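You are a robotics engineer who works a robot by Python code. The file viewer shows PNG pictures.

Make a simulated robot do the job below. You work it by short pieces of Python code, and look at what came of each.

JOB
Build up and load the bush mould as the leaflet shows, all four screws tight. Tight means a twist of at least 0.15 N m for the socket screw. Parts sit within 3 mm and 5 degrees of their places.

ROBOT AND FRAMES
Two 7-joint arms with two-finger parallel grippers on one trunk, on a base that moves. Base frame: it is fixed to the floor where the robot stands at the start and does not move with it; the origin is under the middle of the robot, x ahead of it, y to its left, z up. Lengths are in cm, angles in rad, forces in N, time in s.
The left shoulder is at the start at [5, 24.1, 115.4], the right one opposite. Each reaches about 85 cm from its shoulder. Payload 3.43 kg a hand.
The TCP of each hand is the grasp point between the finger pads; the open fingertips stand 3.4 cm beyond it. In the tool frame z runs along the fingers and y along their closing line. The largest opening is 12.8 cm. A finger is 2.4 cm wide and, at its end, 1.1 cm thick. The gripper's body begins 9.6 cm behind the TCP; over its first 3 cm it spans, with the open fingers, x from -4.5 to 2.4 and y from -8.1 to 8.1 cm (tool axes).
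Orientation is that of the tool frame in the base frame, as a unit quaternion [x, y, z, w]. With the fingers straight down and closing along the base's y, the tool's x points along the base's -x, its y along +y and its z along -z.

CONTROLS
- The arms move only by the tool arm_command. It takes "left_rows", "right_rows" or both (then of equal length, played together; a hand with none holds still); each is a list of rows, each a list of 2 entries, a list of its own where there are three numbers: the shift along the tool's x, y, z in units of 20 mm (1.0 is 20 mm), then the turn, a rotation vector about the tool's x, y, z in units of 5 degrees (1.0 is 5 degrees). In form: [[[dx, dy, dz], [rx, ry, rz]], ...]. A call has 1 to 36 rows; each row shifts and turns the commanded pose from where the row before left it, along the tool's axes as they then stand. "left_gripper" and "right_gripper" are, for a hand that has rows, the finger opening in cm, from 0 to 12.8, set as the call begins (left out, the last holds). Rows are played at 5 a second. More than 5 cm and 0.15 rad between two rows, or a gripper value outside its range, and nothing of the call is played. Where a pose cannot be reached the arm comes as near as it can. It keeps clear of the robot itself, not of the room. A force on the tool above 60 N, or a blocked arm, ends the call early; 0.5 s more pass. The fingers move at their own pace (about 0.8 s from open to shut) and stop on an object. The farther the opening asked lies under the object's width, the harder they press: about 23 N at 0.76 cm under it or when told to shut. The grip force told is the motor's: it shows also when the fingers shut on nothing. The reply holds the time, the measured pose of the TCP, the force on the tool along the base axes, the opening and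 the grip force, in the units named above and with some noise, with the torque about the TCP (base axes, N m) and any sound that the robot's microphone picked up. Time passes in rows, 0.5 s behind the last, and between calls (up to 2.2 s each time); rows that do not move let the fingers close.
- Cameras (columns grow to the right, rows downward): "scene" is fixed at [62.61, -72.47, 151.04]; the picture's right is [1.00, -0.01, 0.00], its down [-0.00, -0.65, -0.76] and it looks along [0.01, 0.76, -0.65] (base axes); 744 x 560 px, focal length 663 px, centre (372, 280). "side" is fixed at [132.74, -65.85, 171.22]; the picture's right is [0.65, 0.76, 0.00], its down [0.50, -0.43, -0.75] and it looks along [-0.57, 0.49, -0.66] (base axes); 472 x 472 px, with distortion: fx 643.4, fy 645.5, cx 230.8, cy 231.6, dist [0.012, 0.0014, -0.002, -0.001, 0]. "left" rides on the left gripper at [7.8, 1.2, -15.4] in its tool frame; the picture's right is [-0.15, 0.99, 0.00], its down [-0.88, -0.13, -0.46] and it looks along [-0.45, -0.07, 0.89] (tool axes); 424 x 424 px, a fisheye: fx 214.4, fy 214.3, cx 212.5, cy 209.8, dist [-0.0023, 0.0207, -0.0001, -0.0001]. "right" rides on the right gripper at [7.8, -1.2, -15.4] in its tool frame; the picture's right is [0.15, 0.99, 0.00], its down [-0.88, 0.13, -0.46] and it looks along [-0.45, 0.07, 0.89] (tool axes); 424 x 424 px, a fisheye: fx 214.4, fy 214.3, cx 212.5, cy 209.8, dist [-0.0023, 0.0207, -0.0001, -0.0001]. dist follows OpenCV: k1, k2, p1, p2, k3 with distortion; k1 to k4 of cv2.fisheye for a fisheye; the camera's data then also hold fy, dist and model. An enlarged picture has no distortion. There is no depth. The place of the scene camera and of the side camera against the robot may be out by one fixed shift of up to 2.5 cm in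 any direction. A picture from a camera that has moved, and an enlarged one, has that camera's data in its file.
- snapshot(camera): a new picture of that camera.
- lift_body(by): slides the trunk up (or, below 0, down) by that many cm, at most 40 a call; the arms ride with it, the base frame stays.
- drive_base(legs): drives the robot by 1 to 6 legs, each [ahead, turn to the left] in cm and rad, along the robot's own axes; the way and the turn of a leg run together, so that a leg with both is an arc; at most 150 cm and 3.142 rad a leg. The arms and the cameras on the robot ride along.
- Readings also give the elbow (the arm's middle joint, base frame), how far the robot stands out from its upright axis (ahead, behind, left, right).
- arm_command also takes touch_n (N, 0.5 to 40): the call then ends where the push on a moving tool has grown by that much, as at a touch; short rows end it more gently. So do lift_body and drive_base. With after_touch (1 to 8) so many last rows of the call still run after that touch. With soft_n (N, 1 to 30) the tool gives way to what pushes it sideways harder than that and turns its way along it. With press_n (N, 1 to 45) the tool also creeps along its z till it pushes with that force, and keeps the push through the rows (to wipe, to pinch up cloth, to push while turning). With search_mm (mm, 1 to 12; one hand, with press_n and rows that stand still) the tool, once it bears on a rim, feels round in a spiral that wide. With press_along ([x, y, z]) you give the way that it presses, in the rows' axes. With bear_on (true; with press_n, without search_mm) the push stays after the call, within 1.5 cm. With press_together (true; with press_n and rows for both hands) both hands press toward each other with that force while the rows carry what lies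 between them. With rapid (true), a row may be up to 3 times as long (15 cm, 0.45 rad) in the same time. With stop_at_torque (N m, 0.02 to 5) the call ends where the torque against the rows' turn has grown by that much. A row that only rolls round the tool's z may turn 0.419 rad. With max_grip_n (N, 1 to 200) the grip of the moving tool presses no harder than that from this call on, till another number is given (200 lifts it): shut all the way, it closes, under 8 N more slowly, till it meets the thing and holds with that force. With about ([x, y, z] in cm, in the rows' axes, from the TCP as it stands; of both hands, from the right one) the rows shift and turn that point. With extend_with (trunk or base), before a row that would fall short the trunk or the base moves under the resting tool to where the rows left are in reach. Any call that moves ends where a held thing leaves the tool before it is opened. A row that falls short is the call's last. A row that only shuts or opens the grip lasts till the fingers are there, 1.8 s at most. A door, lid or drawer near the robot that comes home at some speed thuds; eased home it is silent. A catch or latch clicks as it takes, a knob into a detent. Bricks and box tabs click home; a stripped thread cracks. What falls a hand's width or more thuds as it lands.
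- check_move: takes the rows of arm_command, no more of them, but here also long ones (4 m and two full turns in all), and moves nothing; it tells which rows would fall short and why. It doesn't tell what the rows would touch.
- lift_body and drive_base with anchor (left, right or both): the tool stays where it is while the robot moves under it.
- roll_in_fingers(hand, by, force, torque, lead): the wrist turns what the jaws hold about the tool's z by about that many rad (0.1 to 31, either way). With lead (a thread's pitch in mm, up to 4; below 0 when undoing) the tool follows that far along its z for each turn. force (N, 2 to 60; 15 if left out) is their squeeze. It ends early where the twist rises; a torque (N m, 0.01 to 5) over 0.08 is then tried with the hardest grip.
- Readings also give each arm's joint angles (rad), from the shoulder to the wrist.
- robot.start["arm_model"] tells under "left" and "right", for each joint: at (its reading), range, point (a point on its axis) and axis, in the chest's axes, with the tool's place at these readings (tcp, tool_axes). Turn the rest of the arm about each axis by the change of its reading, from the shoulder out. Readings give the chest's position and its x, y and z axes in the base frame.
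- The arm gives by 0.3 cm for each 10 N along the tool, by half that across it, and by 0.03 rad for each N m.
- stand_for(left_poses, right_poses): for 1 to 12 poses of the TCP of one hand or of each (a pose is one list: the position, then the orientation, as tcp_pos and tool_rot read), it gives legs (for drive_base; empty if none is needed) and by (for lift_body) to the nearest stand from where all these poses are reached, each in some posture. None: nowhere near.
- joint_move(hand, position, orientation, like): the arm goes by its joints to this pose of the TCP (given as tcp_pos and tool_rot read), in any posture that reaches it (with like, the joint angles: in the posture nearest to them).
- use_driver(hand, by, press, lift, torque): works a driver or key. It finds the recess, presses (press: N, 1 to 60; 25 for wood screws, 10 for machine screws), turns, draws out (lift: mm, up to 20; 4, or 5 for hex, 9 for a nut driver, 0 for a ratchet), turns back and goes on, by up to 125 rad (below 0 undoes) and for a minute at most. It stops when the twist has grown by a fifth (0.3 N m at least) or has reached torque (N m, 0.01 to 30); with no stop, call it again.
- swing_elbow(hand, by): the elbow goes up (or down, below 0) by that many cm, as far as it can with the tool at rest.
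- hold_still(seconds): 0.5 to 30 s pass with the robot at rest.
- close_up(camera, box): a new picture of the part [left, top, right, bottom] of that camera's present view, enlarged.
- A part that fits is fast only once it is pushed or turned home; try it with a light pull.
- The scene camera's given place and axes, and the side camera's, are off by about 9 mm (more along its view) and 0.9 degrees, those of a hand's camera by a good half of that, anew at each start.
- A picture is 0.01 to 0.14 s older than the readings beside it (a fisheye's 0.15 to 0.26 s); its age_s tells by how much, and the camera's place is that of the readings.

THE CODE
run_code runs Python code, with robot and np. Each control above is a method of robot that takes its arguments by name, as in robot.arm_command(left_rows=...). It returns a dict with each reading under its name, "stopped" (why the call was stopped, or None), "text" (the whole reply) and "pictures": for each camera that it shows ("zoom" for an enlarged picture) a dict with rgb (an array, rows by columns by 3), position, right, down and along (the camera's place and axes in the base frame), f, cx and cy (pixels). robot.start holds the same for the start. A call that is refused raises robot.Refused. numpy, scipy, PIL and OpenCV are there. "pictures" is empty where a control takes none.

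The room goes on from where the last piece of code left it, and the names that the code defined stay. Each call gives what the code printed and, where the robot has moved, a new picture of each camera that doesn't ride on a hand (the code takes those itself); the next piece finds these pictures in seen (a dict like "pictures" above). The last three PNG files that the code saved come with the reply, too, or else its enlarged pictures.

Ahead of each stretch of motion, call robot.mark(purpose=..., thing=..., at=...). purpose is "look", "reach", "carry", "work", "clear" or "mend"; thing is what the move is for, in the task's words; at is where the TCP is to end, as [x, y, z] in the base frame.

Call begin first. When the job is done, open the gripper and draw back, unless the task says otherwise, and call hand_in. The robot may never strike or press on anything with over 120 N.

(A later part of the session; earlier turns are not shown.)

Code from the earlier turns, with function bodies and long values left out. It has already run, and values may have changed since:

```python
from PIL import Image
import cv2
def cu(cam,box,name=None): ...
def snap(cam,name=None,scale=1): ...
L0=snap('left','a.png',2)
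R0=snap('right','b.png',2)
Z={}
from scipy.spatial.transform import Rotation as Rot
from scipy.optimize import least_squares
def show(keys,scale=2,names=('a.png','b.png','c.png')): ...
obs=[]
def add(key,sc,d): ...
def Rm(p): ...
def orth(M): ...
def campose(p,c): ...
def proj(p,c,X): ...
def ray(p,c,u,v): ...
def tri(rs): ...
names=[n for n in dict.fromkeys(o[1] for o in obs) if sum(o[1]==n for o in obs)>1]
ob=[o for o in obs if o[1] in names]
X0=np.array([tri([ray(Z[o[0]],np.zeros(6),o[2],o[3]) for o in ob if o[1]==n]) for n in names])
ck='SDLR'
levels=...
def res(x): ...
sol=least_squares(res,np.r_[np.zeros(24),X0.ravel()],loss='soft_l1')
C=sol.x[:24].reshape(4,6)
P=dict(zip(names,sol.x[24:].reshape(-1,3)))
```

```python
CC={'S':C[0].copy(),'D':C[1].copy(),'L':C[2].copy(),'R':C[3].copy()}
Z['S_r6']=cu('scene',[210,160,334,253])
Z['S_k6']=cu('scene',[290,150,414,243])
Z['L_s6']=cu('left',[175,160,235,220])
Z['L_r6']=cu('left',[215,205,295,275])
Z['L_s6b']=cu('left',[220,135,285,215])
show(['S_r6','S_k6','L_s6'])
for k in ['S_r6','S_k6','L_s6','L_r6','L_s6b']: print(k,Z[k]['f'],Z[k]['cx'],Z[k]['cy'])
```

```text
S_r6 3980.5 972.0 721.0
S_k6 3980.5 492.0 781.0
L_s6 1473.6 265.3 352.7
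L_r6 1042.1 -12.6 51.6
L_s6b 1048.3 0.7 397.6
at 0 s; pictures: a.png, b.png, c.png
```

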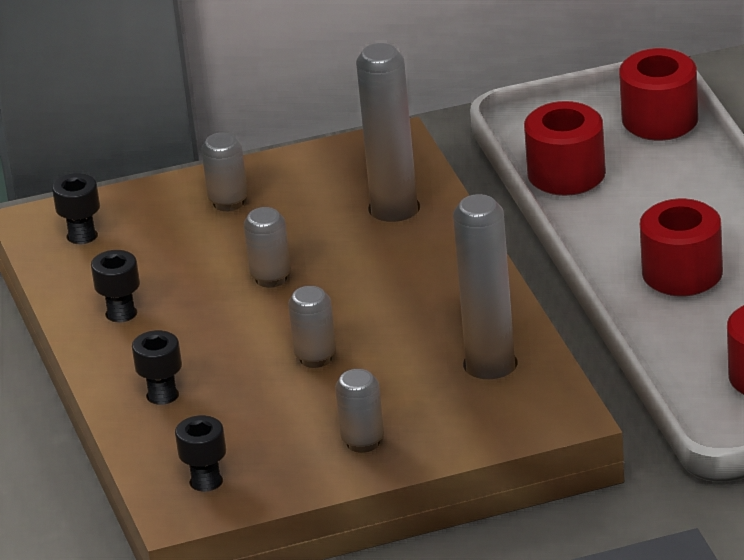

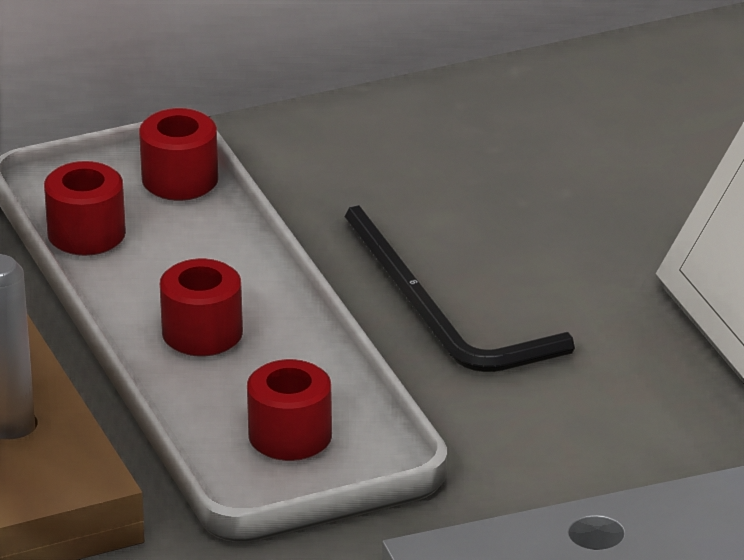

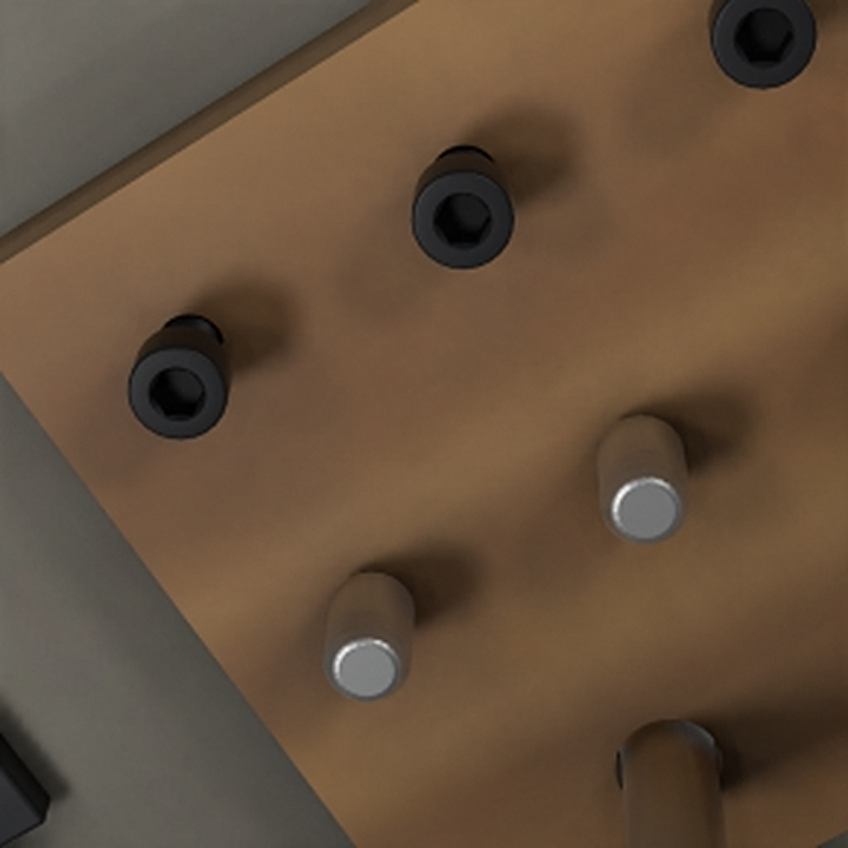

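```python
def onz(key,u,v,z,sc=1,c=None):
    p=Z[key] if isinstance(key,str) else key
    c=CC[key[0]] if c is None else c
    o,d=ray(p,c,(u+.5)/sc,(v+.5)/sc); return o+d*(z-o[2])/d[2]
def zat(key,u,v,xy,sc=1,c=None):
    p=Z[key] if isinstance(key,str) else key
    c=CC[key[0]] if c is None else c
    o,d=ray(p,c,(u+.5)/sc,(v+.5)/sc); t=((np.array(xy[:2])-o[:2])@d[:2])/(d[:2]@d[:2]); return (o+d*t)[2]
def wid(key,px,X,sc=1,c=None):
    p=Z[key] if isinstance(key,str) else key
    c=CC[key[0]] if c is None else c
    o,R=campose(p,c); q=(X-o)@R
    return px/sc*q[2]/p['f']/np.sqrt(1+(q[0]/q[2])**2)
print('screw head',wid('S_r6',50,P['s4']),'shank',wid('S_r6',31,P['s4']))
print('core',wid('S_r6',46,P['p4']),'guide',wid('S_r6',51,P['g2']),'red',wid('S_k6',84,P['r4']),wid('S_k6',45,P['r4']))
print('screw z',[zat('S_r6',201,v,P['s4']) for v in (428,452,479)])
print('core z',[zat('S_r6',360,v,P['p4']) for v in (378,434,440)])
print('guide z',[zat('S_r6',485,v,P['g2']) for v in (203,364)])
print('red z',[zat('S_k6',289,v,P['r4']) for v in (381,433)])
print('insert flange',wid('D_ins',203,P['i3'],2),'neck',wid('D_ins',172,P['i3'],2),'bore',wid('D_ins',128,P['i3'],2),'hole',wid('D_ins',40,P['i3'],2))
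print('pocket',wid('D_base',153,P['cB2'],2),'guide hole',wid('D_base',57,P['G2'],2),'screw hole',wid('D_base',33,P['sB2'],2))
print('ret bore',wid('D_ret',150,P['Bc2'],2),'ret hole',wid('D_ret',40,P['Bh2'],2), 'lid hole',wid('S_lid',40,P['lH2']),'knob',wid('S_lid',77,P['knob']))
print('ret bottom',zat('D_ret',569,808,P['BNR'],2))
print('insert floor',zat('D_ins',343,738,P['i3'],2))
Z['S_full']=robot.start['pictures']['scene']
Z['S_post']=cu('scene',[100,0,400,226]); Z['D_post']=cu('side',[200,0,400,200]); Z['D_leg']=cu('side',[0,120,260,380])
show(['S_post','D_post','D_leg'])
```

```text
screw head 1.3343328758753763 shank 0.8272863830427334
core 1.2491595384431569 guide 1.4011402913504245 red 2.4100939882396286 1.291121779414087
screw z [np.float64(85.91710113358089), np.float64(85.11847399376143), np.float64(84.21123137041448)]
core z [np.float64(86.29580687043902), np.float64(84.4050981281066), np.float64(84.20006565135624)]
guide z [np.float64(89.5197833093072), np.float64(84.09451908826817)]
red z [np.float64(84.6862814980375), np.float64(82.85339619578252)]
insert flange 4.026232440072755 neck 3.411389062524699 bore 2.5387081395532647 hole 0.7933462936103952
pocket 4.0649083965527515 guide hole 1.476050883241607 screw hole 0.8618606236908242
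ret bore 3.491159397006886 ret hole 0.9108116572795067 lid hole 1.5695182809010233 knob 3.172455637790414
ret bottom 83.31806935068639
insert floor 84.09436702671363
at 0 s; pictures: a.png, b.png, c.png
```

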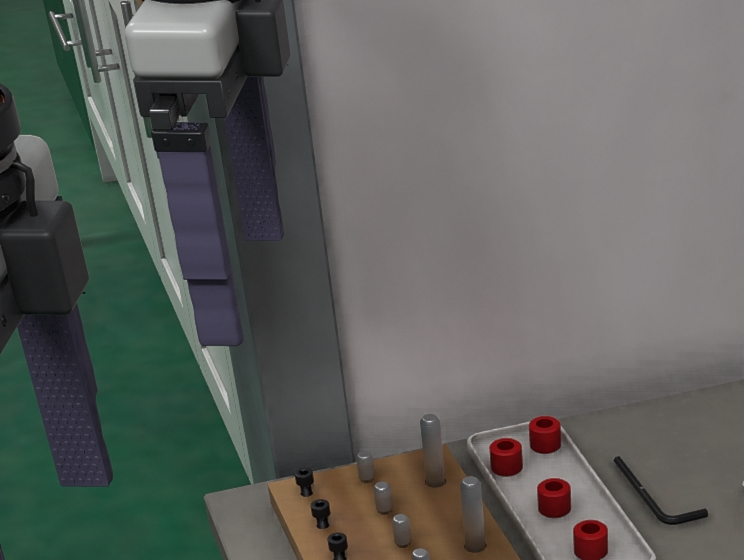

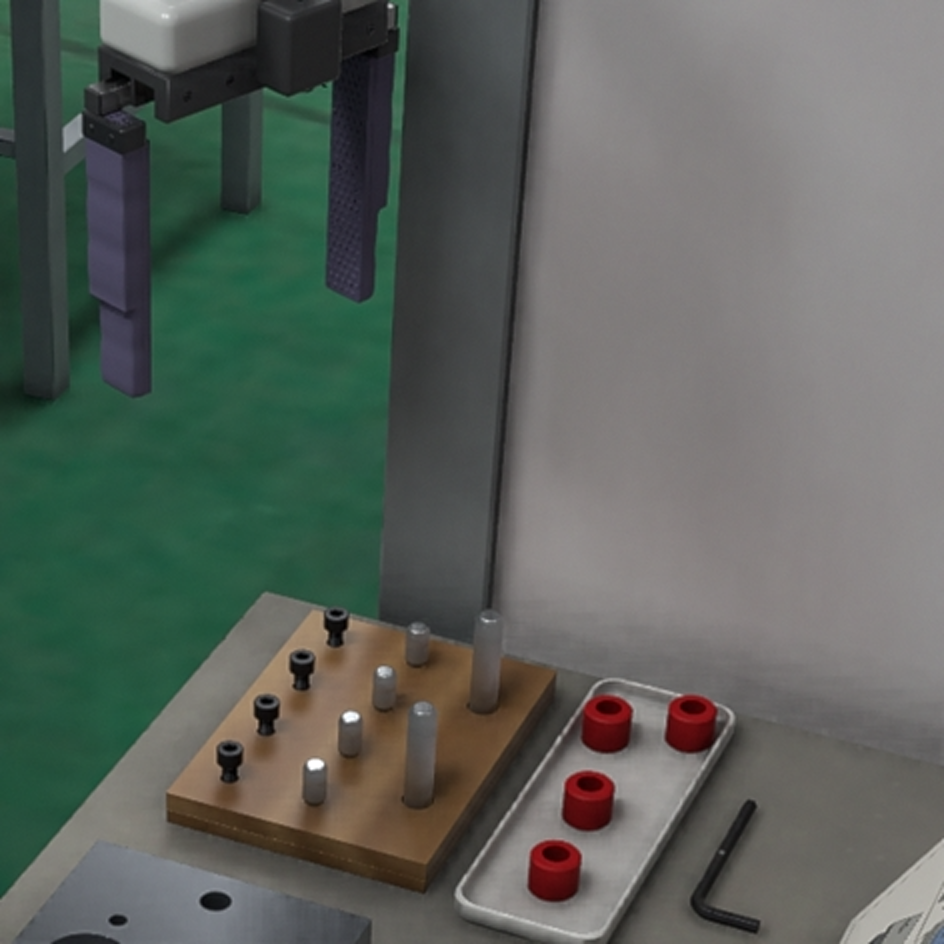

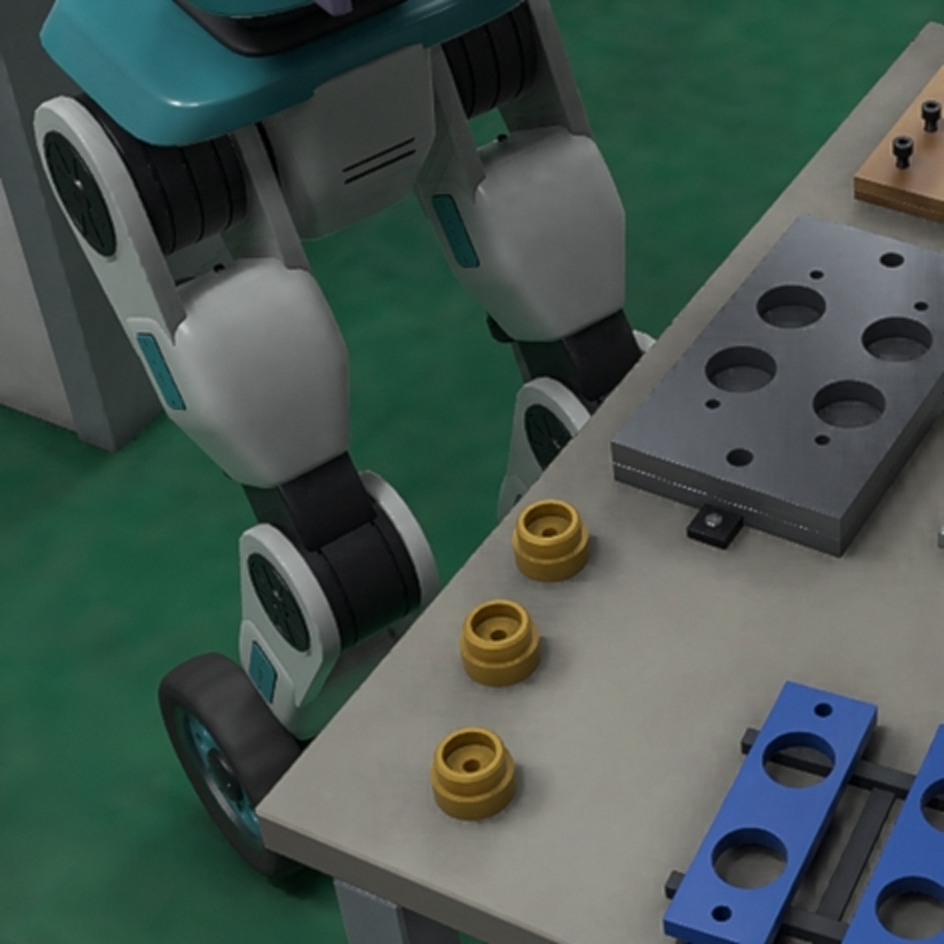

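```python
def rr(key,u,v,sc=1): return ray(Z[key],CC[key[0]],(u+.5)/sc,(v+.5)/sc)
def vline(a,b):
    (o1,d1),(o2,d2)=a,b
    t=np.linalg.solve(np.c_[d1[:2],-d2[:2]],o2[:2]-o1[:2]); return (o1+d1*t[0])[:2]
th0=np.arctan2(*(P['G1']-P['G2'])[[1,0]])-np.pi/2; print('th0',th0,np.degrees(th0))
U=np.array([np.cos(th0),np.sin(th0)]);W=np.array([-np.sin(th0),np.cos(th0)])
uw=lambda X:np.array([X[:2]@U,X[:2]@W])
e=vline(rr('S_post',325,230),rr('D_post',518,300,2)); print('post/wall edge',e,uw(e))
e=vline(rr('S_post',262,380),rr('D_post',394,300,2)); print('post near edge',e,uw(e))
for nm,k,u,v,sc in [('corner L','D_post',266,592,2),('corner L','S_post',204,495,1),('corner R','D_leg',257,810,2),('left edge far','S_post',743,380,1),('right edge','S_ret',743,410,1)]:
    X=onz(k,u,v,82.4,sc);print(nm,X,uw(X))
for nm,u,v in [('leaflet bl',400,197),('leaflet br',528,346)]:
    X=onz('S_full',u,v,82.5);print(nm,X,uw(X))
Z['D_full']=cu('side',[0,0,472,472])
print(Z['D_full']['f'],Z['D_full']['cx'])
X=tri([rr('S_full',665,167),rr('D_full',432,241)]);print('leaflet tr',X,uw(X))
# finger tips
for nm,a,b in [('Lnear outer +x',('S_post',241,345,1),('D_post',137,396,2)),('Lnear outer -x',('S_post',203,346,1),('D_post',105,387,2)),('Lfar inner +x',('S_post',281,240,1),('D_post',360,301,2)),('Lfar inner -x',('S_post',247,240,1),('D_post',327,290,2))]:
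    print(nm,tri([rr(*a),rr(*b)]))
Z['R_legs']=cu('right',[180,0,330,120]);Z['L_legs']=cu('left',[50,0,220,120]); Z['L_post']=cu('left',[240,60,420,260])
show(['R_legs','L_legs','L_post'])
```

```text
th0 0.3990532100878148 22.864064739179156
post/wall edge [40.317 37.982] [51.907 19.333]
post near edge [34.889 34.814] [45.674 18.523]
corner L [30.48  30.485 82.4  ] [39.93  16.247]
corner L [30.387 30.163 82.4  ] [39.719 15.987]
corner R [ 60.634 -40.868  82.4  ] [ 39.991 -61.217]
left edge far [70.915 46.915 82.4  ] [83.572 15.675]
right edge [ 97.176 -25.611  82.4  ] [ 79.589 -61.356]
leaflet bl [70.248 30.813 82.5  ] [76.701  1.098]
leaflet br [86.556 -6.965 82.5  ] [ 77.049 -40.049]
644.4 230.5
leaflet tr [100.52   -0.52  108.285] [ 92.42  -39.536]
Lnear outer +x [ 39.459  13.981 103.681]
Lnear outer -x [ 37.297  13.941 103.461]
Lfar inner +x [ 39.463  27.867 103.593]
Lfar inner -x [ 37.336  27.754 103.526]
at 0 s; pictures: a.png, b.png, c.png
```

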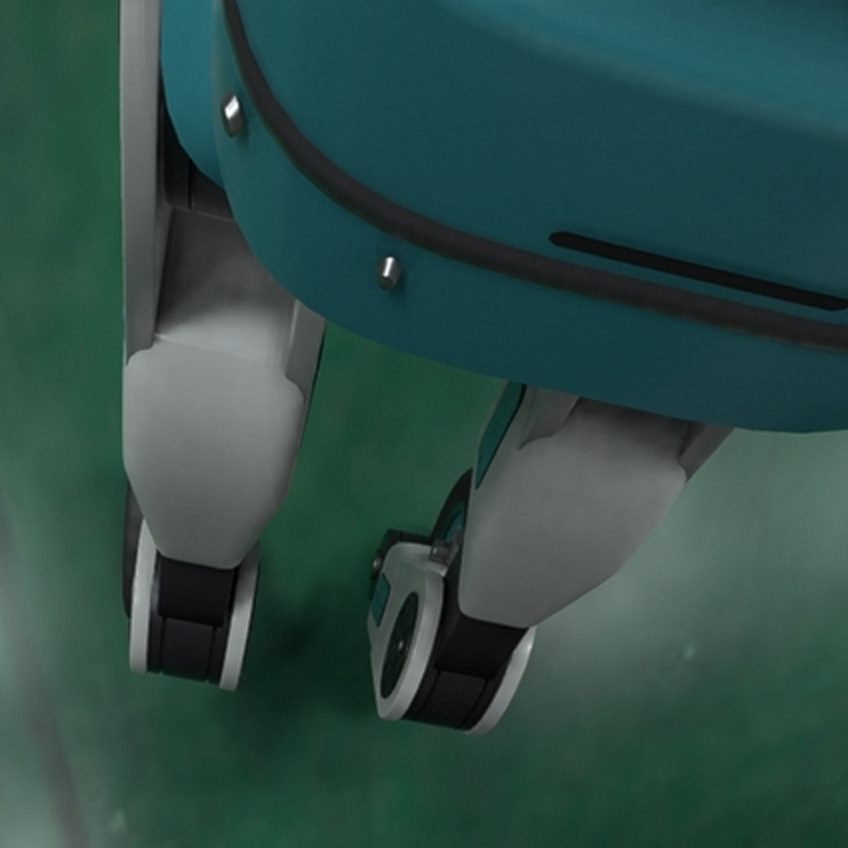

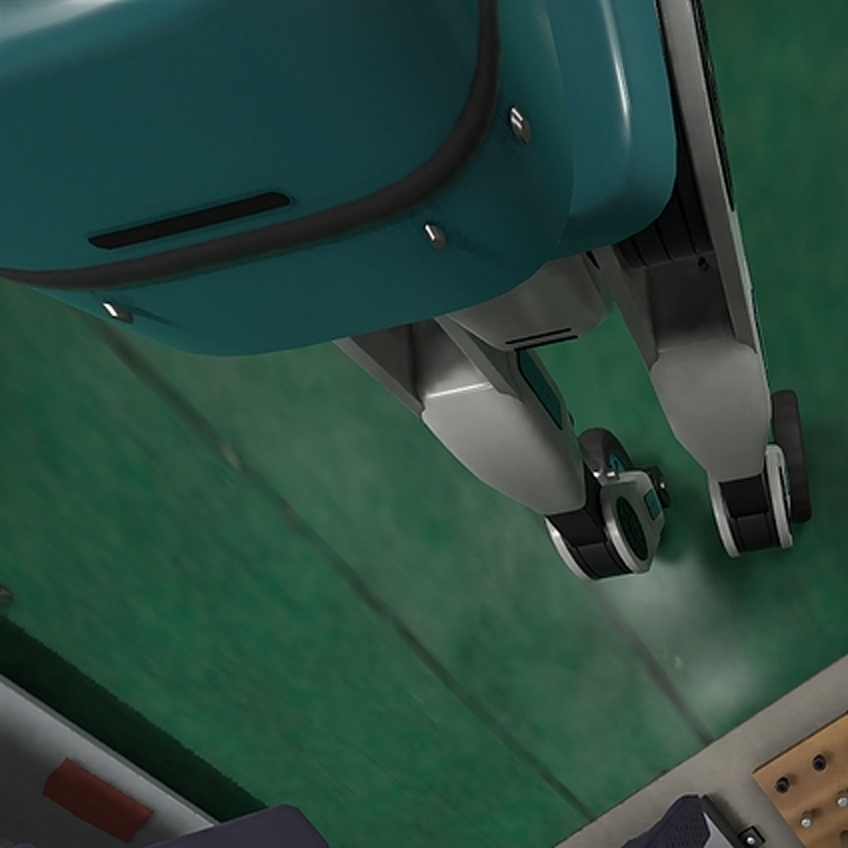

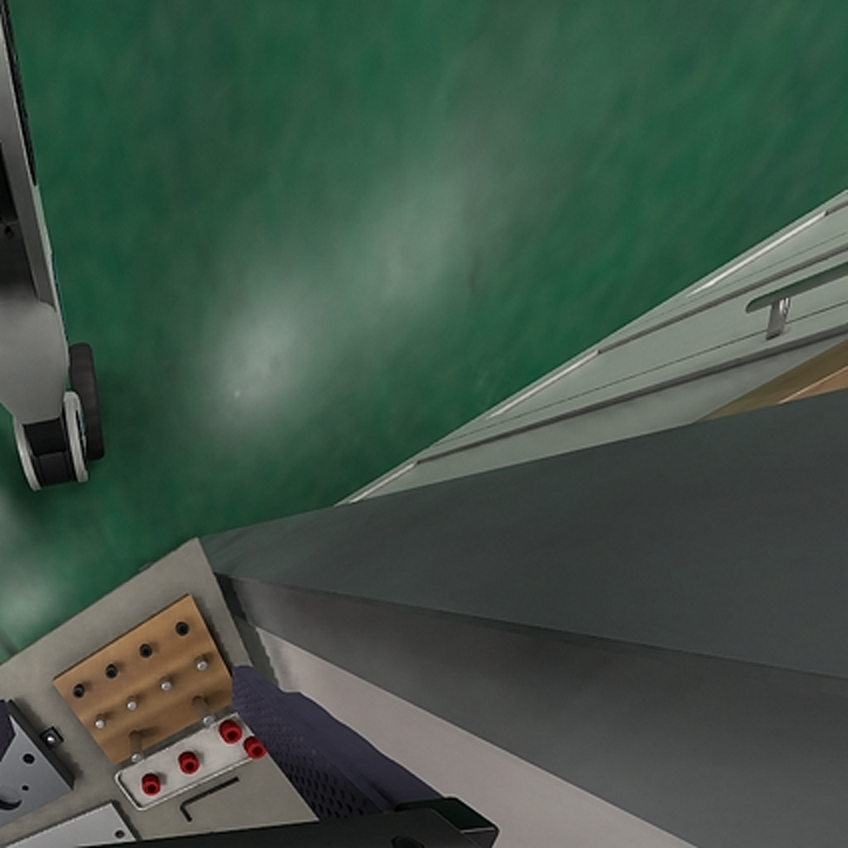

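```python
import time
def vplane(key,p1,p2,sc=1):
    o,d1=rr(key,*p1,sc);_,d2=rr(key,*p2,sc)
    return o,[np.degrees(np.arctan2(d[1],d[0])) for d in (d1,d2)]
print(vplane('L_post',(335,505),(847,390),2),vplane('L_post',(400,615),(847,690),2),vplane('L_post',(400,700),(700,847),2))
print(vplane('S_post',(295,5),(352,450)),vplane('S_post',(275,478),(248,260)))
print(vplane('D_post',(540,2),(497,610),2),vplane('D_post',(531,2),(488,600),2),vplane('D_post',(408,2),(380,610),2))
for nm,a,b in [('L2 x Snear',rr('L_post',847,690,2),rr('S_post',262,380)),('L2 x Dnear',rr('L_post',847,690,2),rr('D_post',394,300,2)),('L1 x Dnear',rr('L_post',847,390,2),rr('D_post',394,300,2)),('L3 x S',rr('L_post',700,847,2),rr('S_post',325,230)),('L3 x D',rr('L_post',700,847,2),rr('D_post',518,300,2))]:
    e=vline(a,b);print(nm,e,uw(e))
for u,v in [(345,498),(600,335),(847,190)]:
    X=onz('L_post',u,v,0,2);print('cabinet foot',X,uw(X))
X=tri([rr('R_legs',185,680,2),rr('L_legs',612,580,2)]);print('right knee',X)
X=tri([rr('R_legs',435,728,2),rr('L_legs',760,552,2)]);print('left knee',X)
X=tri([rr('R_legs',388,271,2),rr('L_legs',117,311,2)]);print('trunk bolt',X)
Z['S_hand']=cu('scene',[0,0,240,180]); Z['D_hand']=cu('side',[50,0,290,130]); Z['S_low']=cu('scene',[400,380,744,560])
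show(['S_hand','D_hand','S_low'])
```

```text
(array([ 31.096,  22.271, 121.944]), [np.float64(93.86639718473536), np.float64(93.16514226543217)]) (array([ 31.096,  22.271, 121.944]), [np.float64(71.33600807221173), np.float64(72.3336161581237)]) (array([ 31.096,  22.271, 121.944]), [np.float64(57.345876344003464), np.float64(57.59168853019087)])
(array([ 62.666, -71.613, 150.682]), [np.float64(101.50660527968004), np.float64(101.63956091441192)]) (array([ 62.666, -71.613, 150.682]), [np.float64(104.78136860140616), np.float64(104.39004151362676)])
(array([133.445, -65.636, 170.442]), [np.float64(131.94782621950884), np.float64(131.90736876773497)]) (array([133.445, -65.636, 170.442]), [np.float64(132.11707095449017), np.float64(132.11831051132677)]) (array([133.445, -65.636, 170.442]), [np.float64(134.44127353173747), np.float64(134.45855722407615)])
L2 x Snear [34.98  34.464] [45.622 18.165]
L2 x Dnear [35.042 34.658] [45.755 18.32 ]
L1 x Dnear [30.135 39.659] [43.177 24.834]
L3 x S [40.5   37.084] [51.727 18.434]
L3 x D [40.758 37.491] [52.123 18.709]
cabinet foot [25.173 92.23   0.   ] [59.031 75.203]
cabinet foot [ -1.068 151.424   0.   ] [ 57.851 139.941]
cabinet foot [-17.875 195.327   0.   ] [ 59.423 186.925]
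right knee [ 17.393 -12.487  44.468]
left knee [17.239 13.082 43.26 ]
trunk bolt [13.488 -7.539 95.767]
at 0 s; pictures: a.png, b.png, c.png
```

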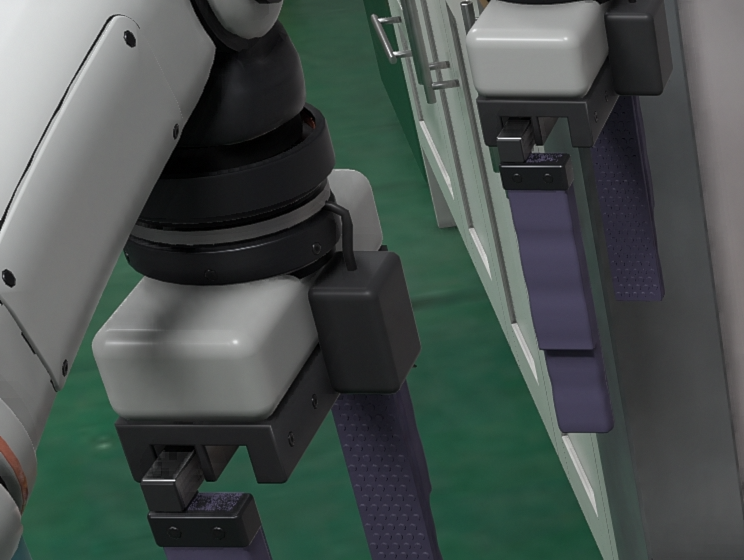

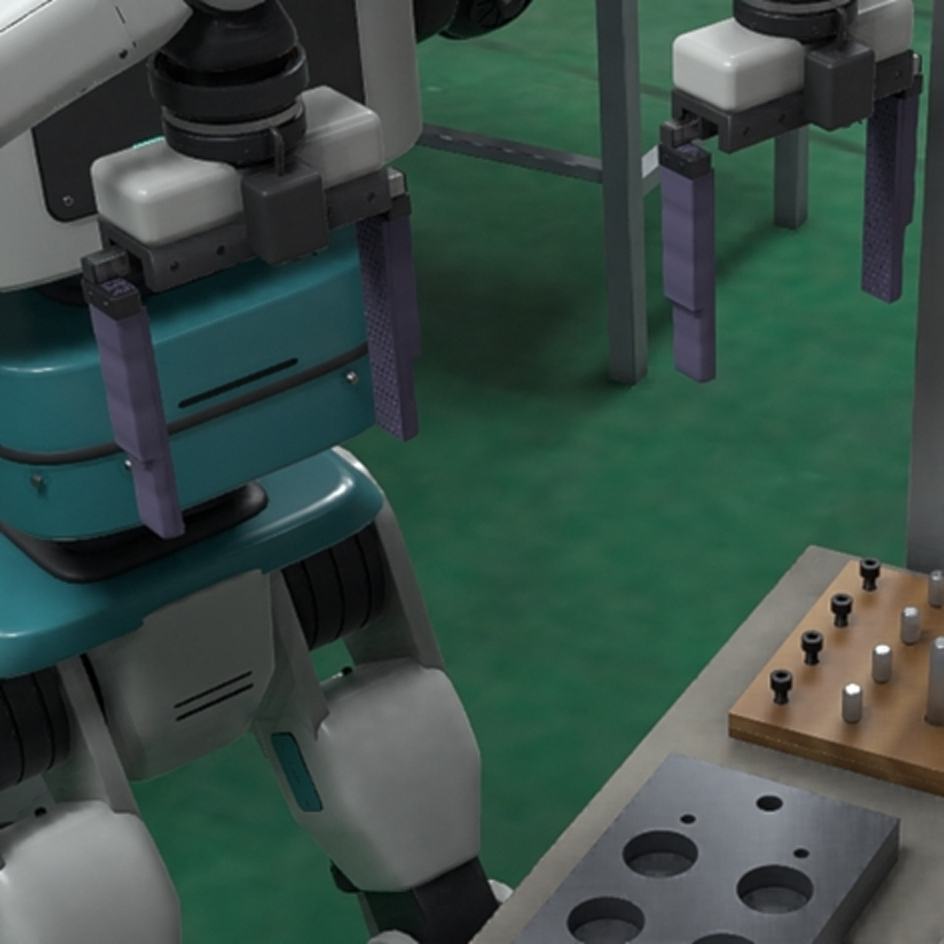

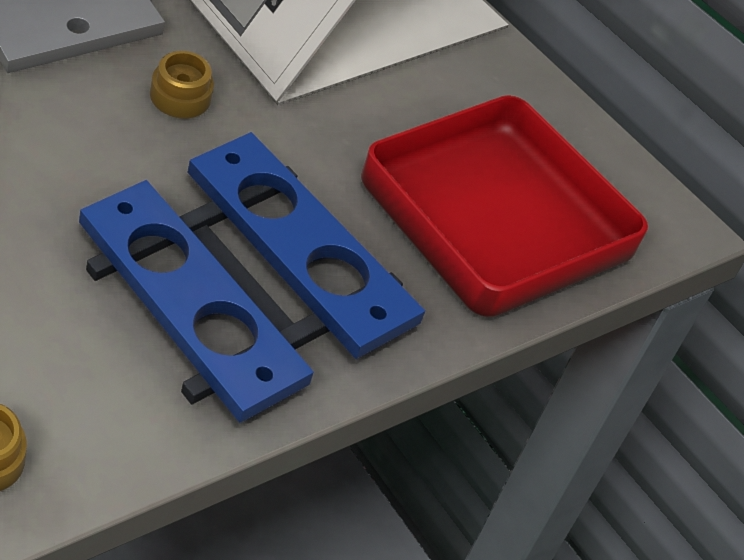

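```python
tR=np.array(robot.start['right_tcp_pos'])
print('rail corner',tri([rr('S_hand',287,483),rr('D_hand',156,294,2)])-tR)
print('rail top corner',tri([rr('S_hand',277,425),rr('D_hand',148,252,2)])-tR)
print('rail top corner-x',tri([rr('S_hand',117,423),rr('D_hand',99,216,2)])-tR)
print('box bottom corner',tri([rr('S_hand',396,393),rr('D_hand',275,265,2)])-tR)
print('housing',wid('S_hand',185,tR+[0,-5,14]),'wrist',wid('S_hand',203,tR+[0,0,18]))
print(robot.start['right_tool_rot'],robot.start['right_tcp_pos'],type(robot.start['right_tcp_pos']))
AM=robot.start['arm_model']
def fk(hand,q,full=False):
    m=AM[hand];R=np.eye(3);t=np.zeros(3);pts=[]
    for i in range(7):
        p=np.array(m['point'][i]);a=np.array(m['axis'][i]);a=a/np.linalg.norm(a)
        pts.append(R@p+t)
        Ri=Rot.from_rotvec(a*(q[i]-m['at'][i])).as_matrix()
        t=R@(p-Ri@p)+t;R=R@Ri
    T=R@np.array(m['tcp'])+t;Rt=R@orth(np.array(m['tool_axes']).T)
    return (T,Rt,np.array(pts)) if full else (T,Rt)
def Rdown(yaw):  # yaw = heading of the tool's x in the base frame
    x=np.array([np.cos(yaw),np.sin(yaw),0]);z=np.array([0,0,-1.]);return np.c_[x,np.cross(z,x),z]
def ik(hand,pos,R,q0,stand=(0,0,0),h=115.4,elb=None):
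    Rb=Rot.from_euler('z',stand[2]).as_matrix();o=np.array([stand[0],stand[1],h])
    p=Rb.T@(np.array(pos)-o);Rr=Rb.T@R;rg=np.array(AM[hand]['range'])
    def f(q):
        T,Rt,pts=fk(hand,q,True)
        r=np.r_[T-p,30*Rot.from_matrix(Rt@Rr.T).as_rotvec(),0.03*(q-q0)]
        return r if elb is None else np.r_[r,0.01*(pts[3,2]+h-elb)]
    s=least_squares(f,np.clip(q0,rg[:,0]+1e-3,rg[:,1]-1e-3),bounds=(rg[:,0],rg[:,1]))
    T,Rt,pts=fk(hand,s.x,True)
    return s.x,np.linalg.norm(s.fun[:6]),pts@Rb.T+o
qR=np.array(AM['right']['at']);qL=np.array(AM['left']['at'])
for stand in [(14.1,4.0,0.55),(16,4.5,0.55),(17,3.5,0.4)]:
  print(stand,uw(np.array(stand)))
  for n,yw in [('i1',130),('i3',130),('i4',130),('Bc1',95),('Bc2',95),('cA2',95),('cA1',95),('sA2',180),('sA1',180),('s1',180),('s4',180),('r1',180),('r1',230),('knob',180)]:
    q,e,pts=ik('right',P[n]+[0,0,2.8],Rdown(th0+np.radians(yw)),qR,stand,elb=128)
    print('  ',n,round(e,2),q.round(2),uw(pts[3]).round(0),pts[3,2].round(0))
```

```text
rail corner [ 1.911 -6.227  9.794]
rail top corner [ 2.22  -6.44  11.922]
rail top corner-x [-2.653 -6.056 11.786]
box bottom corner [ 3.955 -1.199 10.211]
housing 4.935597272941373 wrist 5.538590615739198
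[0.0, 1.0, 0.0, 0.0] [35.75, -10.19, 108.7] <class 'list'>
(14.1, 4.0, 0.55) [14.546 -1.793]
   i1 0.0 [ 0.58  2.05 -1.    2.39 -1.55  1.04 -1.65] [ 21. -54.] 127.0
   i3 0.0 [ 0.51  2.02 -1.03  1.84 -1.27  1.04 -2.26] [ 23. -54.] 126.0
   i4 0.0 [ 2.09  0.88 -2.57  1.36 -1.09  1.11 -1.92] [ 45. -45.] 124.0
   Bc1 0.0 [ 2.05  1.03 -2.57  1.17 -1.09  1.17 -1.59] [ 43. -48.] 122.0
   Bc2 0.0 [ 1.96  1.01 -2.57  0.91 -0.97  1.21 -1.82] [ 43. -48.] 120.0
   cA2 0.0 [ 2.33  1.22 -2.57  2.45 -1.62  1.21 -0.39] [ 37. -52.] 122.0
   cA1 0.0 [ 2.24  0.87 -2.48  2.43 -1.55  1.03 -0.14] [ 44. -45.] 127.0
   sA2 0.0 [ 2.36  1.43 -2.57  2.44 -1.66  1.36 -2.02] [ 33. -54.] 118.0
   sA1 0.0 [ 2.16  0.75 -2.37  2.4  -1.54  1.02 -1.53] [ 46. -42.] 127.0
   s1 0.0 [ 2.   -0.13 -2.05  1.73 -1.17  1.02 -1.36] [ 50. -15.] 127.0
   s4 0.0 [ 2.01  0.29 -2.1   2.15 -1.39  1.03 -1.3 ] [ 52. -28.] 127.0
   r1 0.0 [ 1.92 -0.33 -2.52  0.94 -0.55  1.07 -2.18] [ 49. -10.] 124.0
   r1 0.0 [ 1.89 -0.3  -2.43  0.94 -0.66  1.1  -3.  ] [ 49. -10.] 123.0
   knob 0.0 [ 2.08  0.63 -2.43  1.59 -1.11  1.07 -2.33] [ 49. -38.] 127.0
(16, 4.5, 0.55) [16.491 -2.07 ]
   i1 0.0 [ 0.67  2.09 -1.1   2.45 -1.58  1.04 -1.65] [ 22. -54.] 127.0
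   i3 0.0 [ 0.61  2.06 -1.13  1.9  -1.3   1.03 -2.25] [ 23. -54.] 127.0
   i4 0.0 [ 2.13  0.94 -2.57  1.47 -1.16  1.11 -1.85] [ 46. -47.] 124.0
   Bc1 0.0 [ 2.11  1.1  -2.57  1.29 -1.18  1.17 -1.52] [ 43. -50.] 122.0
   Bc2 0.0 [ 2.04  1.1  -2.57  1.06 -1.08  1.2  -1.75] [ 43. -50.] 121.0
   cA2 0.15 [ 2.32  1.24 -2.57  2.51 -1.65  1.23 -0.34] [ 39. -52.] 122.0
   cA1 0.0 [ 2.24  0.87 -2.47  2.49 -1.59  1.03 -0.07] [ 46. -45.] 127.0
   sA2 0.0 [ 2.37  1.48 -2.57  2.51 -1.7   1.4  -1.99] [ 34. -55.] 117.0
   sA1 0.0 [ 2.15  0.74 -2.35  2.46 -1.57  1.02 -1.44] [ 48. -42.] 127.0
   s1 0.0 [ 2.   -0.15 -2.03  1.76 -1.19  1.02 -1.29] [ 52. -15.] 127.0
   s4 0.0 [ 2.01  0.27 -2.08  2.19 -1.41  1.03 -1.22] [ 54. -27.] 127.0
   r1 0.0 [ 1.95 -0.31 -2.46  1.04 -0.62  1.04 -2.09] [ 51. -10.] 125.0
   r1 0.0 [ 1.94 -0.3  -2.43  1.04 -0.65  1.05 -2.95] [ 51. -11.] 125.0
   knob 0.0 [ 2.1   0.66 -2.42  1.68 -1.16  1.07 -2.26] [ 50. -40.] 127.0
(17, 3.5, 0.4) [17.024 -3.38 ]
   i1 0.0 [ 0.07  1.96 -0.43  2.41 -1.56  1.05 -1.53] [ 23. -56.] 126.0
   i3 0.0 [ 0.12  1.96 -0.58  1.89 -1.31  1.04 -2.15] [ 22. -57.] 126.0
   i4 0.0 [ 2.04  0.63 -2.57  1.33 -0.96  1.05 -1.92] [ 46. -45.] 126.0
   Bc1 0.0 [ 2.    0.79 -2.57  1.18 -0.98  1.11 -1.57] [ 43. -49.] 123.0
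   Bc2 0.0 [ 1.92  0.8  -2.57  0.95 -0.9   1.17 -1.78] [ 44. -49.] 121.0
   cA2 0.0 [ 2.23  0.86 -2.47  2.41 -1.54  1.02 -0.31] [ 40. -50.] 127.0
   cA1 0.0 [ 2.1   0.65 -2.29  2.37 -1.52  1.02 -0.1 ] [ 45. -45.] 127.0
   sA2 0.0 [ 2.31  0.99 -2.57  2.41 -1.56  1.07 -1.92] [ 36. -53.] 126.0
   sA1 0.0 [ 2.06  0.53 -2.21  2.32 -1.5   1.02 -1.5 ] [ 47. -42.] 127.0
   s1 0.0 [ 2.03 -0.35 -2.01  1.6  -1.08  1.02 -1.44] [ 48. -15.] 127.0
   s4 0.0 [ 2.    0.08 -2.03  2.05 -1.34  1.02 -1.33] [ 51. -28.] 127.0
   r1 0.02 [ 1.54 -0.4  -1.72  0.7  -1.49  1.46 -2.04] [ 50. -14.] 114.0
   r1 0.02 [ 1.53 -0.4  -1.71  0.7  -1.5   1.46 -2.91] [ 50. -14.] 114.0
   knob 0.0 [ 2.02  0.41 -2.34  1.52 -1.07  1.07 -2.32] [ 49. -38.] 127.0
at 0 s; pictures: none, as the robot has not moved
```

```python
P['retA']=(P['Ac1']+P['Ac2'])/2;P['retB']=(P['Bc1']+P['Bc2'])/2
def ikm(hand,pos,R,q0,stand,h):
    Rb=Rot.from_euler('z',stand[2]).as_matrix();o=np.array([stand[0],stand[1],h])
    p=Rb.T@(np.array(pos)-o);Rr=Rb.T@R;rg=np.array(AM[hand]['range'])
    def f(q):
        T,Rt=fk(hand,q);m=np.minimum(q-rg[:,0],rg[:,1]-q)
        return np.r_[T-p,30*Rot.from_matrix(Rt@Rr.T).as_rotvec(),0.003*(q-q0),0.1*np.maximum(0,0.6-m)**2]
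    s=least_squares(f,q0,bounds=(rg[:,0],rg[:,1]));q=s.x
    T,Rt,pts=fk(hand,q,True)
    return q,np.linalg.norm(s.fun[:6]),pts@Rb.T+o,np.minimum(q-rg[:,0],rg[:,1]-q)
for (d,a),h in [((11,0.7),115.4),((11,0.7),121),((12.5,0.6),115.4),((12.5,0.6),121)]:
  stand=(d/a*np.sin(a),d/a*(1-np.cos(a)),a)
  print(d,a,h,np.array(stand),uw(np.array(stand)))
  for n,yw,dz in [('i1',130,2),('i3',130,2),('i4',130,2),('retB',95,2.5),('cA2',95,5),('cA1',95,5),('sA2',180,5),('sA1',180,5),('G2',180,9),('s1',180,3),('r1',180,2.5),('r1',215,2.5),('knob',180,2)]:
    q,e,pts,m=ikm('right',P[n]+[0,0,dz],Rdown(th0+np.radians(yw)),np.array([1.8,0.6,-1.6,1.9,-1.2,1.5,-1.6]),stand,h)
    print('  ',n,round(e,2),q.round(2),uw(pts[3]).round(0),pts[3,2].round(0),'margin',m.min().round(2),m.argmin()+1)
print(robot.check_move(left_rows=[[[6,1,0],[0,0,0]]])['text'])
```

```text
11 0.7 115.4 [10.123  3.695  0.7  ] [10.764 -0.528]
   i1 0.0 [ 1.39  2.12 -1.64  2.31 -1.66  1.34 -1.77] [ 17. -53.] 118.0 margin 0.2 4
   i3 0.0 [ 1.51  2.05 -1.69  1.73 -1.57  1.4  -2.29] [ 19. -53.] 116.0 margin 0.52 2
   i4 0.0 [ 1.64  1.23 -1.82  1.29 -1.5   1.4  -1.91] [ 43. -46.] 116.0 margin 0.61 6
   retB 0.0 [ 1.6   1.28 -1.82  0.92 -1.43  1.4  -1.74] [ 42. -47.] 115.0 margin 0.6 6
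   cA2 0.0 [ 1.58  1.62 -1.65  2.44 -1.62  1.53 -0.54] [ 32. -52.] 115.0 margin 0.08 4
   cA1 0.0 [ 1.8   1.36 -1.88  2.44 -1.61  1.48 -0.29] [ 39. -48.] 117.0 margin 0.07 4
   sA2 0.0 [ 1.46  1.74 -1.53  2.41 -1.61  1.51 -2.16] [ 29. -53.] 116.0 margin 0.1 4
   sA1 0.0 [ 1.77  1.22 -1.85  2.42 -1.6   1.46 -1.65] [ 43. -46.] 117.0 margin 0.09 4
   G2 0.0 [ 1.06  1.77 -1.02  2.26 -1.47  1.54 -2.33] [ 29. -52.] 118.0 margin 0.26 4
   s1 0.0 [ 1.68  0.23 -1.77  1.82 -1.51  1.37 -1.26] [ 53. -18.] 118.0 margin 0.63 2
   r1 0.0 [ 1.58  0.13 -1.77  1.06 -1.46  1.41 -1.93] [ 53. -15.] 115.0 margin 0.53 2
   r1 0.0 [ 1.56  0.14 -1.72  1.06 -1.51  1.44 -2.53] [ 53. -15.] 115.0 margin 0.47 7
   knob 0.0 [ 1.67  1.02 -1.81  1.58 -1.52  1.42 -2.29] [ 47. -41.] 117.0 margin 0.59 6
11 0.7 121 [10.123  3.695  0.7  ] [10.764 -0.528]
   i1 0.0 [ 1.36  2.05 -1.84  2.26 -1.79  1.16 -1.73] [ 19. -53.] 123.0 margin 0.26 4
   i3 0.0 [ 1.48  2.   -1.85  1.69 -1.57  1.21 -2.28] [ 21. -53.] 121.0 margin 0.57 2
   i4 0.0 [ 1.53  1.19 -1.86  1.24 -1.48  1.26 -1.93] [ 44. -45.] 120.0 margin 0.71 3
   retB 0.0 [ 1.46  1.23 -1.84  0.85 -1.34  1.26 -1.77] [ 43. -46.] 119.0 margin 0.72 3
   cA2 0.0 [ 1.57  1.59 -1.88  2.4  -1.8   1.37 -0.52] [ 33. -51.] 120.0 margin 0.11 4
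   cA1 0.0 [ 1.55  1.34 -1.86  2.41 -1.8   1.37 -0.27] [ 40. -48.] 120.0 margin 0.11 4
   sA2 0.0 [ 1.54  1.7  -1.84  2.38 -1.79  1.36 -2.14] [ 30. -52.] 121.0 margin 0.13 4
   sA1 0.0 [ 1.6   1.2  -1.91  2.39 -1.79  1.35 -1.63] [ 44. -45.] 121.0 margin 0.13 4
   G2 0.0 [ 1.56  1.74 -1.68  2.25 -1.64  1.48 -2.32] [ 29. -53.] 121.0 margin 0.26 4
   s1 0.0 [ 1.56  0.21 -1.84  1.79 -1.64  1.31 -1.26] [ 53. -17.] 120.0 margin 0.61 2
   r1 0.0 [ 1.47  0.11 -1.77  1.   -1.54  1.34 -1.94] [ 53. -14.] 118.0 margin 0.51 2
   r1 0.0 [ 1.46  0.11 -1.76  1.   -1.55  1.35 -2.56] [ 53. -14.] 117.0 margin 0.45 7
   knob 0.0 [ 1.58  0.99 -1.86  1.54 -1.56  1.29 -2.29] [ 48. -40.] 121.0 margin 0.71 7
12.5 0.6 115.4 [11.763  3.639  0.6  ] [12.253 -1.218]
   i1 0.0 [ 1.55  1.98 -1.74  2.33 -1.7   1.43 -1.71] [ 18. -55.] 115.0 margin 0.18 4
   i3 0.0 [ 1.56  1.93 -1.71  1.77 -1.6   1.42 -2.23] [ 19. -55.] 115.0 margin 0.58 6
   i4 0.0 [ 1.63  1.08 -1.82  1.28 -1.48  1.39 -1.88] [ 43. -47.] 116.0 margin 0.62 6
   retB 0.0 [ 1.6   1.16 -1.83  0.94 -1.43  1.4  -1.69] [ 41. -48.] 115.0 margin 0.61 6
   cA2 0.0 [ 1.81  1.43 -1.89  2.42 -1.61  1.49 -0.48] [ 34. -52.] 116.0 margin 0.1 4
   cA1 0.0 [ 1.76  1.18 -1.84  2.4  -1.59  1.45 -0.24] [ 41. -48.] 117.0 margin 0.11 4
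   sA2 0.0 [ 1.72  1.56 -1.78  2.4  -1.62  1.53 -2.1 ] [ 31. -54.] 115.0 margin 0.11 4
   sA1 0.0 [ 1.74  1.04 -1.82  2.38 -1.58  1.44 -1.61] [ 44. -46.] 118.0 margin 0.14 4
   G2 0.0 [ 1.76  1.57 -1.66  2.25 -1.51  1.64 -2.26] [ 30. -54.] 116.0 margin 0.26 4
   s1 0.0 [ 1.61  0.09 -1.7   1.74 -1.56  1.44 -1.29] [ 53. -18.] 116.0 margin 0.49 2
   r1 0.0 [ 1.51 -0.04 -1.64  0.92 -1.58  1.48 -1.97] [ 52. -15.] 113.0 margin 0.36 2
   r1 0.0 [ 1.51 -0.04 -1.64  0.92 -1.58  1.48 -2.58] [ 52. -15.] 113.0 margin 0.36 2
   knob 0.0 [ 1.66  0.86 -1.8   1.54 -1.51  1.41 -2.28] [ 48. -41.] 117.0 margin 0.6 6
12.5 0.6 121 [11.763  3.639  0.6  ] [12.253 -1.218]
   i1 0.0 [ 1.46  1.91 -1.89  2.28 -1.83  1.23 -1.66] [ 20. -55.] 121.0 margin 0.24 4
   i3 0.0 [ 1.5   1.88 -1.85  1.73 -1.6   1.22 -2.22] [ 20. -55.] 121.0 margin 0.68 2
   i4 0.0 [ 1.53  1.05 -1.85  1.23 -1.48  1.26 -1.9 ] [ 44. -46.] 120.0 margin 0.71 3
   retB 0.0 [ 1.47  1.11 -1.84  0.87 -1.37  1.27 -1.72] [ 42. -47.] 119.0 margin 0.73 3
   cA2 0.0 [ 1.56  1.41 -1.86  2.38 -1.79  1.37 -0.46] [ 35. -52.] 120.0 margin 0.13 4
   cA1 0.0 [ 1.54  1.16 -1.83  2.37 -1.79  1.38 -0.23] [ 41. -48.] 120.0 margin 0.14 4
   sA2 0.0 [ 1.58  1.53 -1.87  2.37 -1.79  1.37 -2.08] [ 31. -53.] 120.0 margin 0.15 4
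   sA1 0.0 [ 1.6   1.02 -1.9   2.34 -1.77  1.35 -1.6 ] [ 45. -45.] 121.0 margin 0.17 4
   G2 0.0 [ 1.65  1.57 -1.77  2.25 -1.64  1.48 -2.26] [ 30. -54.] 121.0 margin 0.26 4
   s1 0.0 [ 1.45  0.09 -1.72  1.7  -1.71  1.43 -1.3 ] [ 52. -18.] 117.0 margin 0.49 2
   r1 0.0 [ 1.38 -0.06 -1.61  0.86 -1.7   1.43 -2.  ] [ 51. -14.] 115.0 margin 0.34 2
   r1 0.0 [ 1.4  -0.07 -1.65  0.86 -1.66  1.41 -2.61] [ 51. -14.] 116.0 margin 0.34 2
   knob 0.0 [ 1.57  0.84 -1.85  1.5  -1.55  1.29 -2.28] [ 48. -41.] 120.0 margin 0.71 6
every row is in reach
at 0 s; pictures: scene, side
```

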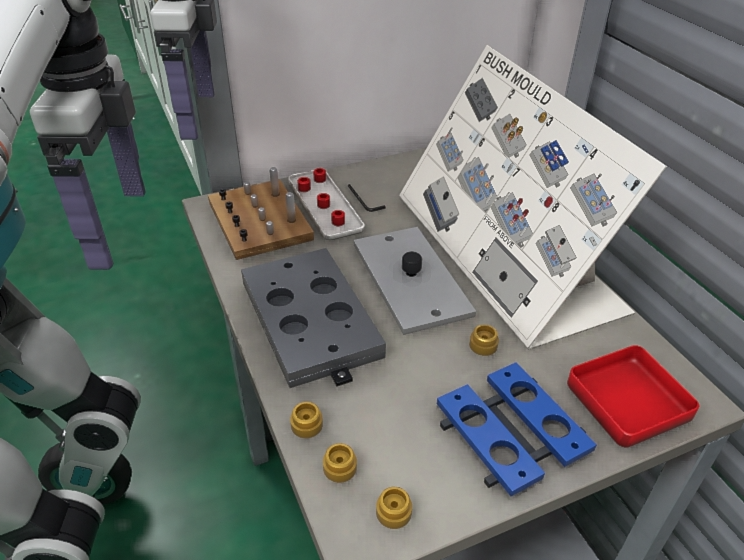

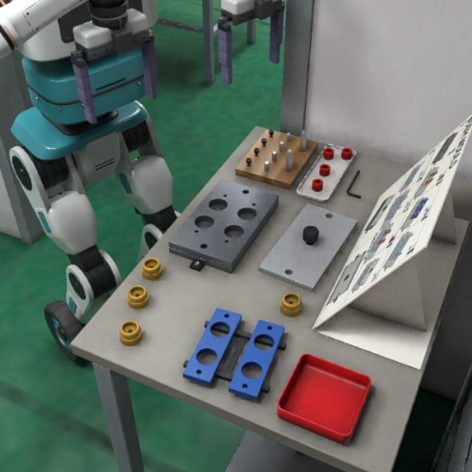

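```python
from scipy.ndimage import map_coordinates, gaussian_filter1d
LET={'scene':'S','side':'D','left':'L','right':'R'}
FULL={'scene':robot.start['pictures']['scene'],'side':robot.start['pictures']['side']}
def fullpix(cam,X,p=None):
    if cam in FULL: return proj(FULL[cam],CC[LET[cam]],X)[0]
    o,R=campose(p,CC[LET[cam]]);q=(np.array(X)-o)@R
    uv,_=cv2.fisheye.distortPoints(np.array([[[q[0]/q[2],q[1]/q[2]]]]),np.array([[p['f'],0,p['cx']],[0,p['fy'],p['cy']],[0,0,1.]]),np.array(p['dist']))[0],None
    return uv.ravel()
def look(cam,X,w=None,p=None):
    if cam not in FULL and p is None: p=snap(cam)
    u,v=fullpix(cam,X,p)
    Wd,Hd={'scene':(744,560),'side':(472,472)}.get(cam,(424,424))
    w=w or Wd/6; h=w*Hd/Wd
    l=np.clip(u-w/2,0,Wd-w);t=np.clip(v-h/2,0,Hd-h)
    z=cu(cam,[float(l),float(t),float(l+w),float(t+h)]); z['k']=LET[cam]; return z
def cpts(X,r,a): return np.array(X)+r*np.c_[np.cos(a),np.sin(a),0*a]
def edge_search(im,q,n,srch,pol=0,sig=0.8):
    t=np.c_[-n[:,1],n[:,0]];s=np.arange(-srch-2,srch+2.01,0.25)
    pts=q[:,None,None,:]+s[None,:,None,None]*n[:,None,None,:]+np.array([-1,0,1.])[None,None,:,None]*t[:,None,None,:]-0.5
    ok=(pts[...,0].min((1,2))>0)&(pts[...,1].min((1,2))>0)&(pts[...,0].max((1,2))<im.shape[1]-1)&(pts[...,1].max((1,2))<im.shape[0]-1)
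    pr=np.stack([map_coordinates(im[...,ch].astype(float),[pts[...,1],pts[...,0]],order=1,mode='nearest').mean(2) for ch in range(3)],-1)
    g=gaussian_filter1d(pr,sig*4,axis=1,order=1)*4
    G=np.linalg.norm(g,axis=2)/1.73 if pol==0 else pol*g.mean(2)
    G=G[:,8:-8];ss=s[8:-8];i=G.argmax(1);ok&=(i>0)&(i<len(ss)-1);i=np.clip(i,1,len(ss)-2);k=np.arange(len(q))
    a,b,c=G[k,i-1],G[k,i],G[k,i+1];d=ss[i]+0.25*np.clip(0.5*(a-c)/(a-2*b+c-1e-9),-1,1)
    return d,b,ok
def circ_edges(p,X,r,srch=3,pol=0,N=48,arc=None,thr=2.5,c=None):
    c=CC[p['k']] if c is None else c
    a=np.linspace(0,2*np.pi,N,endpoint=False)
    if arc is not None:
        o,_=campose(p,c);a0=np.arctan2(o[1]-X[1],o[0]-X[0]);a=a0+np.radians(np.linspace(arc[0],arc[1],N))
    q=proj(p,c,cpts(X,r,a));t=proj(p,c,cpts(X,r,a+1e-3))-q;t/=np.linalg.norm(t,axis=1)[:,None];n=np.c_[t[:,1],-t[:,0]]
    n*=np.sign(((q-proj(p,c,X))*n).sum(1))[:,None]
    d,b,ok=edge_search(p['rgb'],q,n,srch,pol);ok&=b>thr
    return dict(a=a[ok],q=(q+d[:,None]*n)[ok],n=n[ok])
def circ_res(p,c,X,r,E): return ((proj(p,c,cpts(X,r,E['a']))-E['q'])*E['n']).sum(1)
def overlay(p,circs=(),pts=(),name='a.png',sc=None,c=None,lines=()):
    c=CC[p['k']] if c is None else c
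    sc=sc or (2 if p['rgb'].shape[1]<600 else 1.5)
    im=cv2.resize(p['rgb'],None,fx=sc,fy=sc,interpolation=cv2.INTER_CUBIC).copy()
    for X,r in circs:
        for q in proj(p,c,cpts(X,r,np.linspace(0,6.283,40,endpoint=False)))*sc-0.5:
            if abs(q).max()<5000: cv2.circle(im,(int(round(q[0]*16)),int(round(q[1]*16))),14,(0,255,0),-1,cv2.LINE_AA,4)
    for A,B in lines:
        for q in proj(p,c,np.linspace(A,B,14))*sc-0.5:
            if abs(q).max()<5000: cv2.circle(im,(int(round(q[0]*16)),int(round(q[1]*16))),14,(0,255,255),-1,cv2.LINE_AA,4)
    for q in pts:
        q=np.array(q)*sc-0.5;cv2.circle(im,(int(round(q[0]*16)),int(round(q[1]*16))),14,(255,0,255),-1,cv2.LINE_AA,4)
    Image.fromarray(im).save(name)
for k in Z: Z[k]['k']=k[0]
REF={}
mid=lambda *n:np.mean([P[i] for i in n],0)
spots={'b1':mid('cA1','sB1','G1'),'b2':mid('cB2','sA2','G2'),'bA':mid('cA1','cA2'),'bB':mid('cB1','cB2'),'i12':mid('i1','i2'),'i3':P['i3'],'i4':P['i4'],'A1':P['Ac1'],'A2':P['Ac2'],'B1':P['Bc1'],'B2':P['Bc2'],'s12':mid('s1','p2'),'s34':mid('s3','p4'),'g':mid('g1','g2')-[0,0,2],'r12':mid('r1','r2'),'r34':mid('r3','r4'),'l1':mid('lH1','lH1','knob'),'l2':mid('lH2','lH2','knob')}
for n,X in spots.items():
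    REF['S'+n]=look('scene',X);REF['D'+n]=look('side',X)
for n in ['b1','b2','bA','bB','i12','s12','s34']: REF['R'+n]=look('right',spots[n],p=R0)
for n in ['b1','s12','s34','g','r12','r34']: REF['L'+n]=look('left',spots[n],p=L0)
rad={}
for n in ['cA1','cA2','cB1','cB2']: rad[n]=2.04
for n in ['sA1','sA2','sB1','sB2']: rad[n]=0.42
for n in ['G1','G2']: rad[n]=0.74
for n in ['Ac1','Ac2','Bc1','Bc2']: rad[n]=1.75
for n in ['Ah1','Ah2','Bh1','Bh2']: rad[n]=0.45
for n in ['i1','i2','i3','i4']: rad[n]=1.27
for n in ['r1','r2','r3','r4']: rad[n]=0.64
for n in ['lH1','lH2']: rad[n]=0.78
for k,nm in zip(['Sb2','Di12','Rb2'],'abc'): overlay(REF[k],[(P[n],rad[n]) for n in rad],name=nm+'.png')
```

```text
at 0 s; pictures: a.png, b.png, c.png
```

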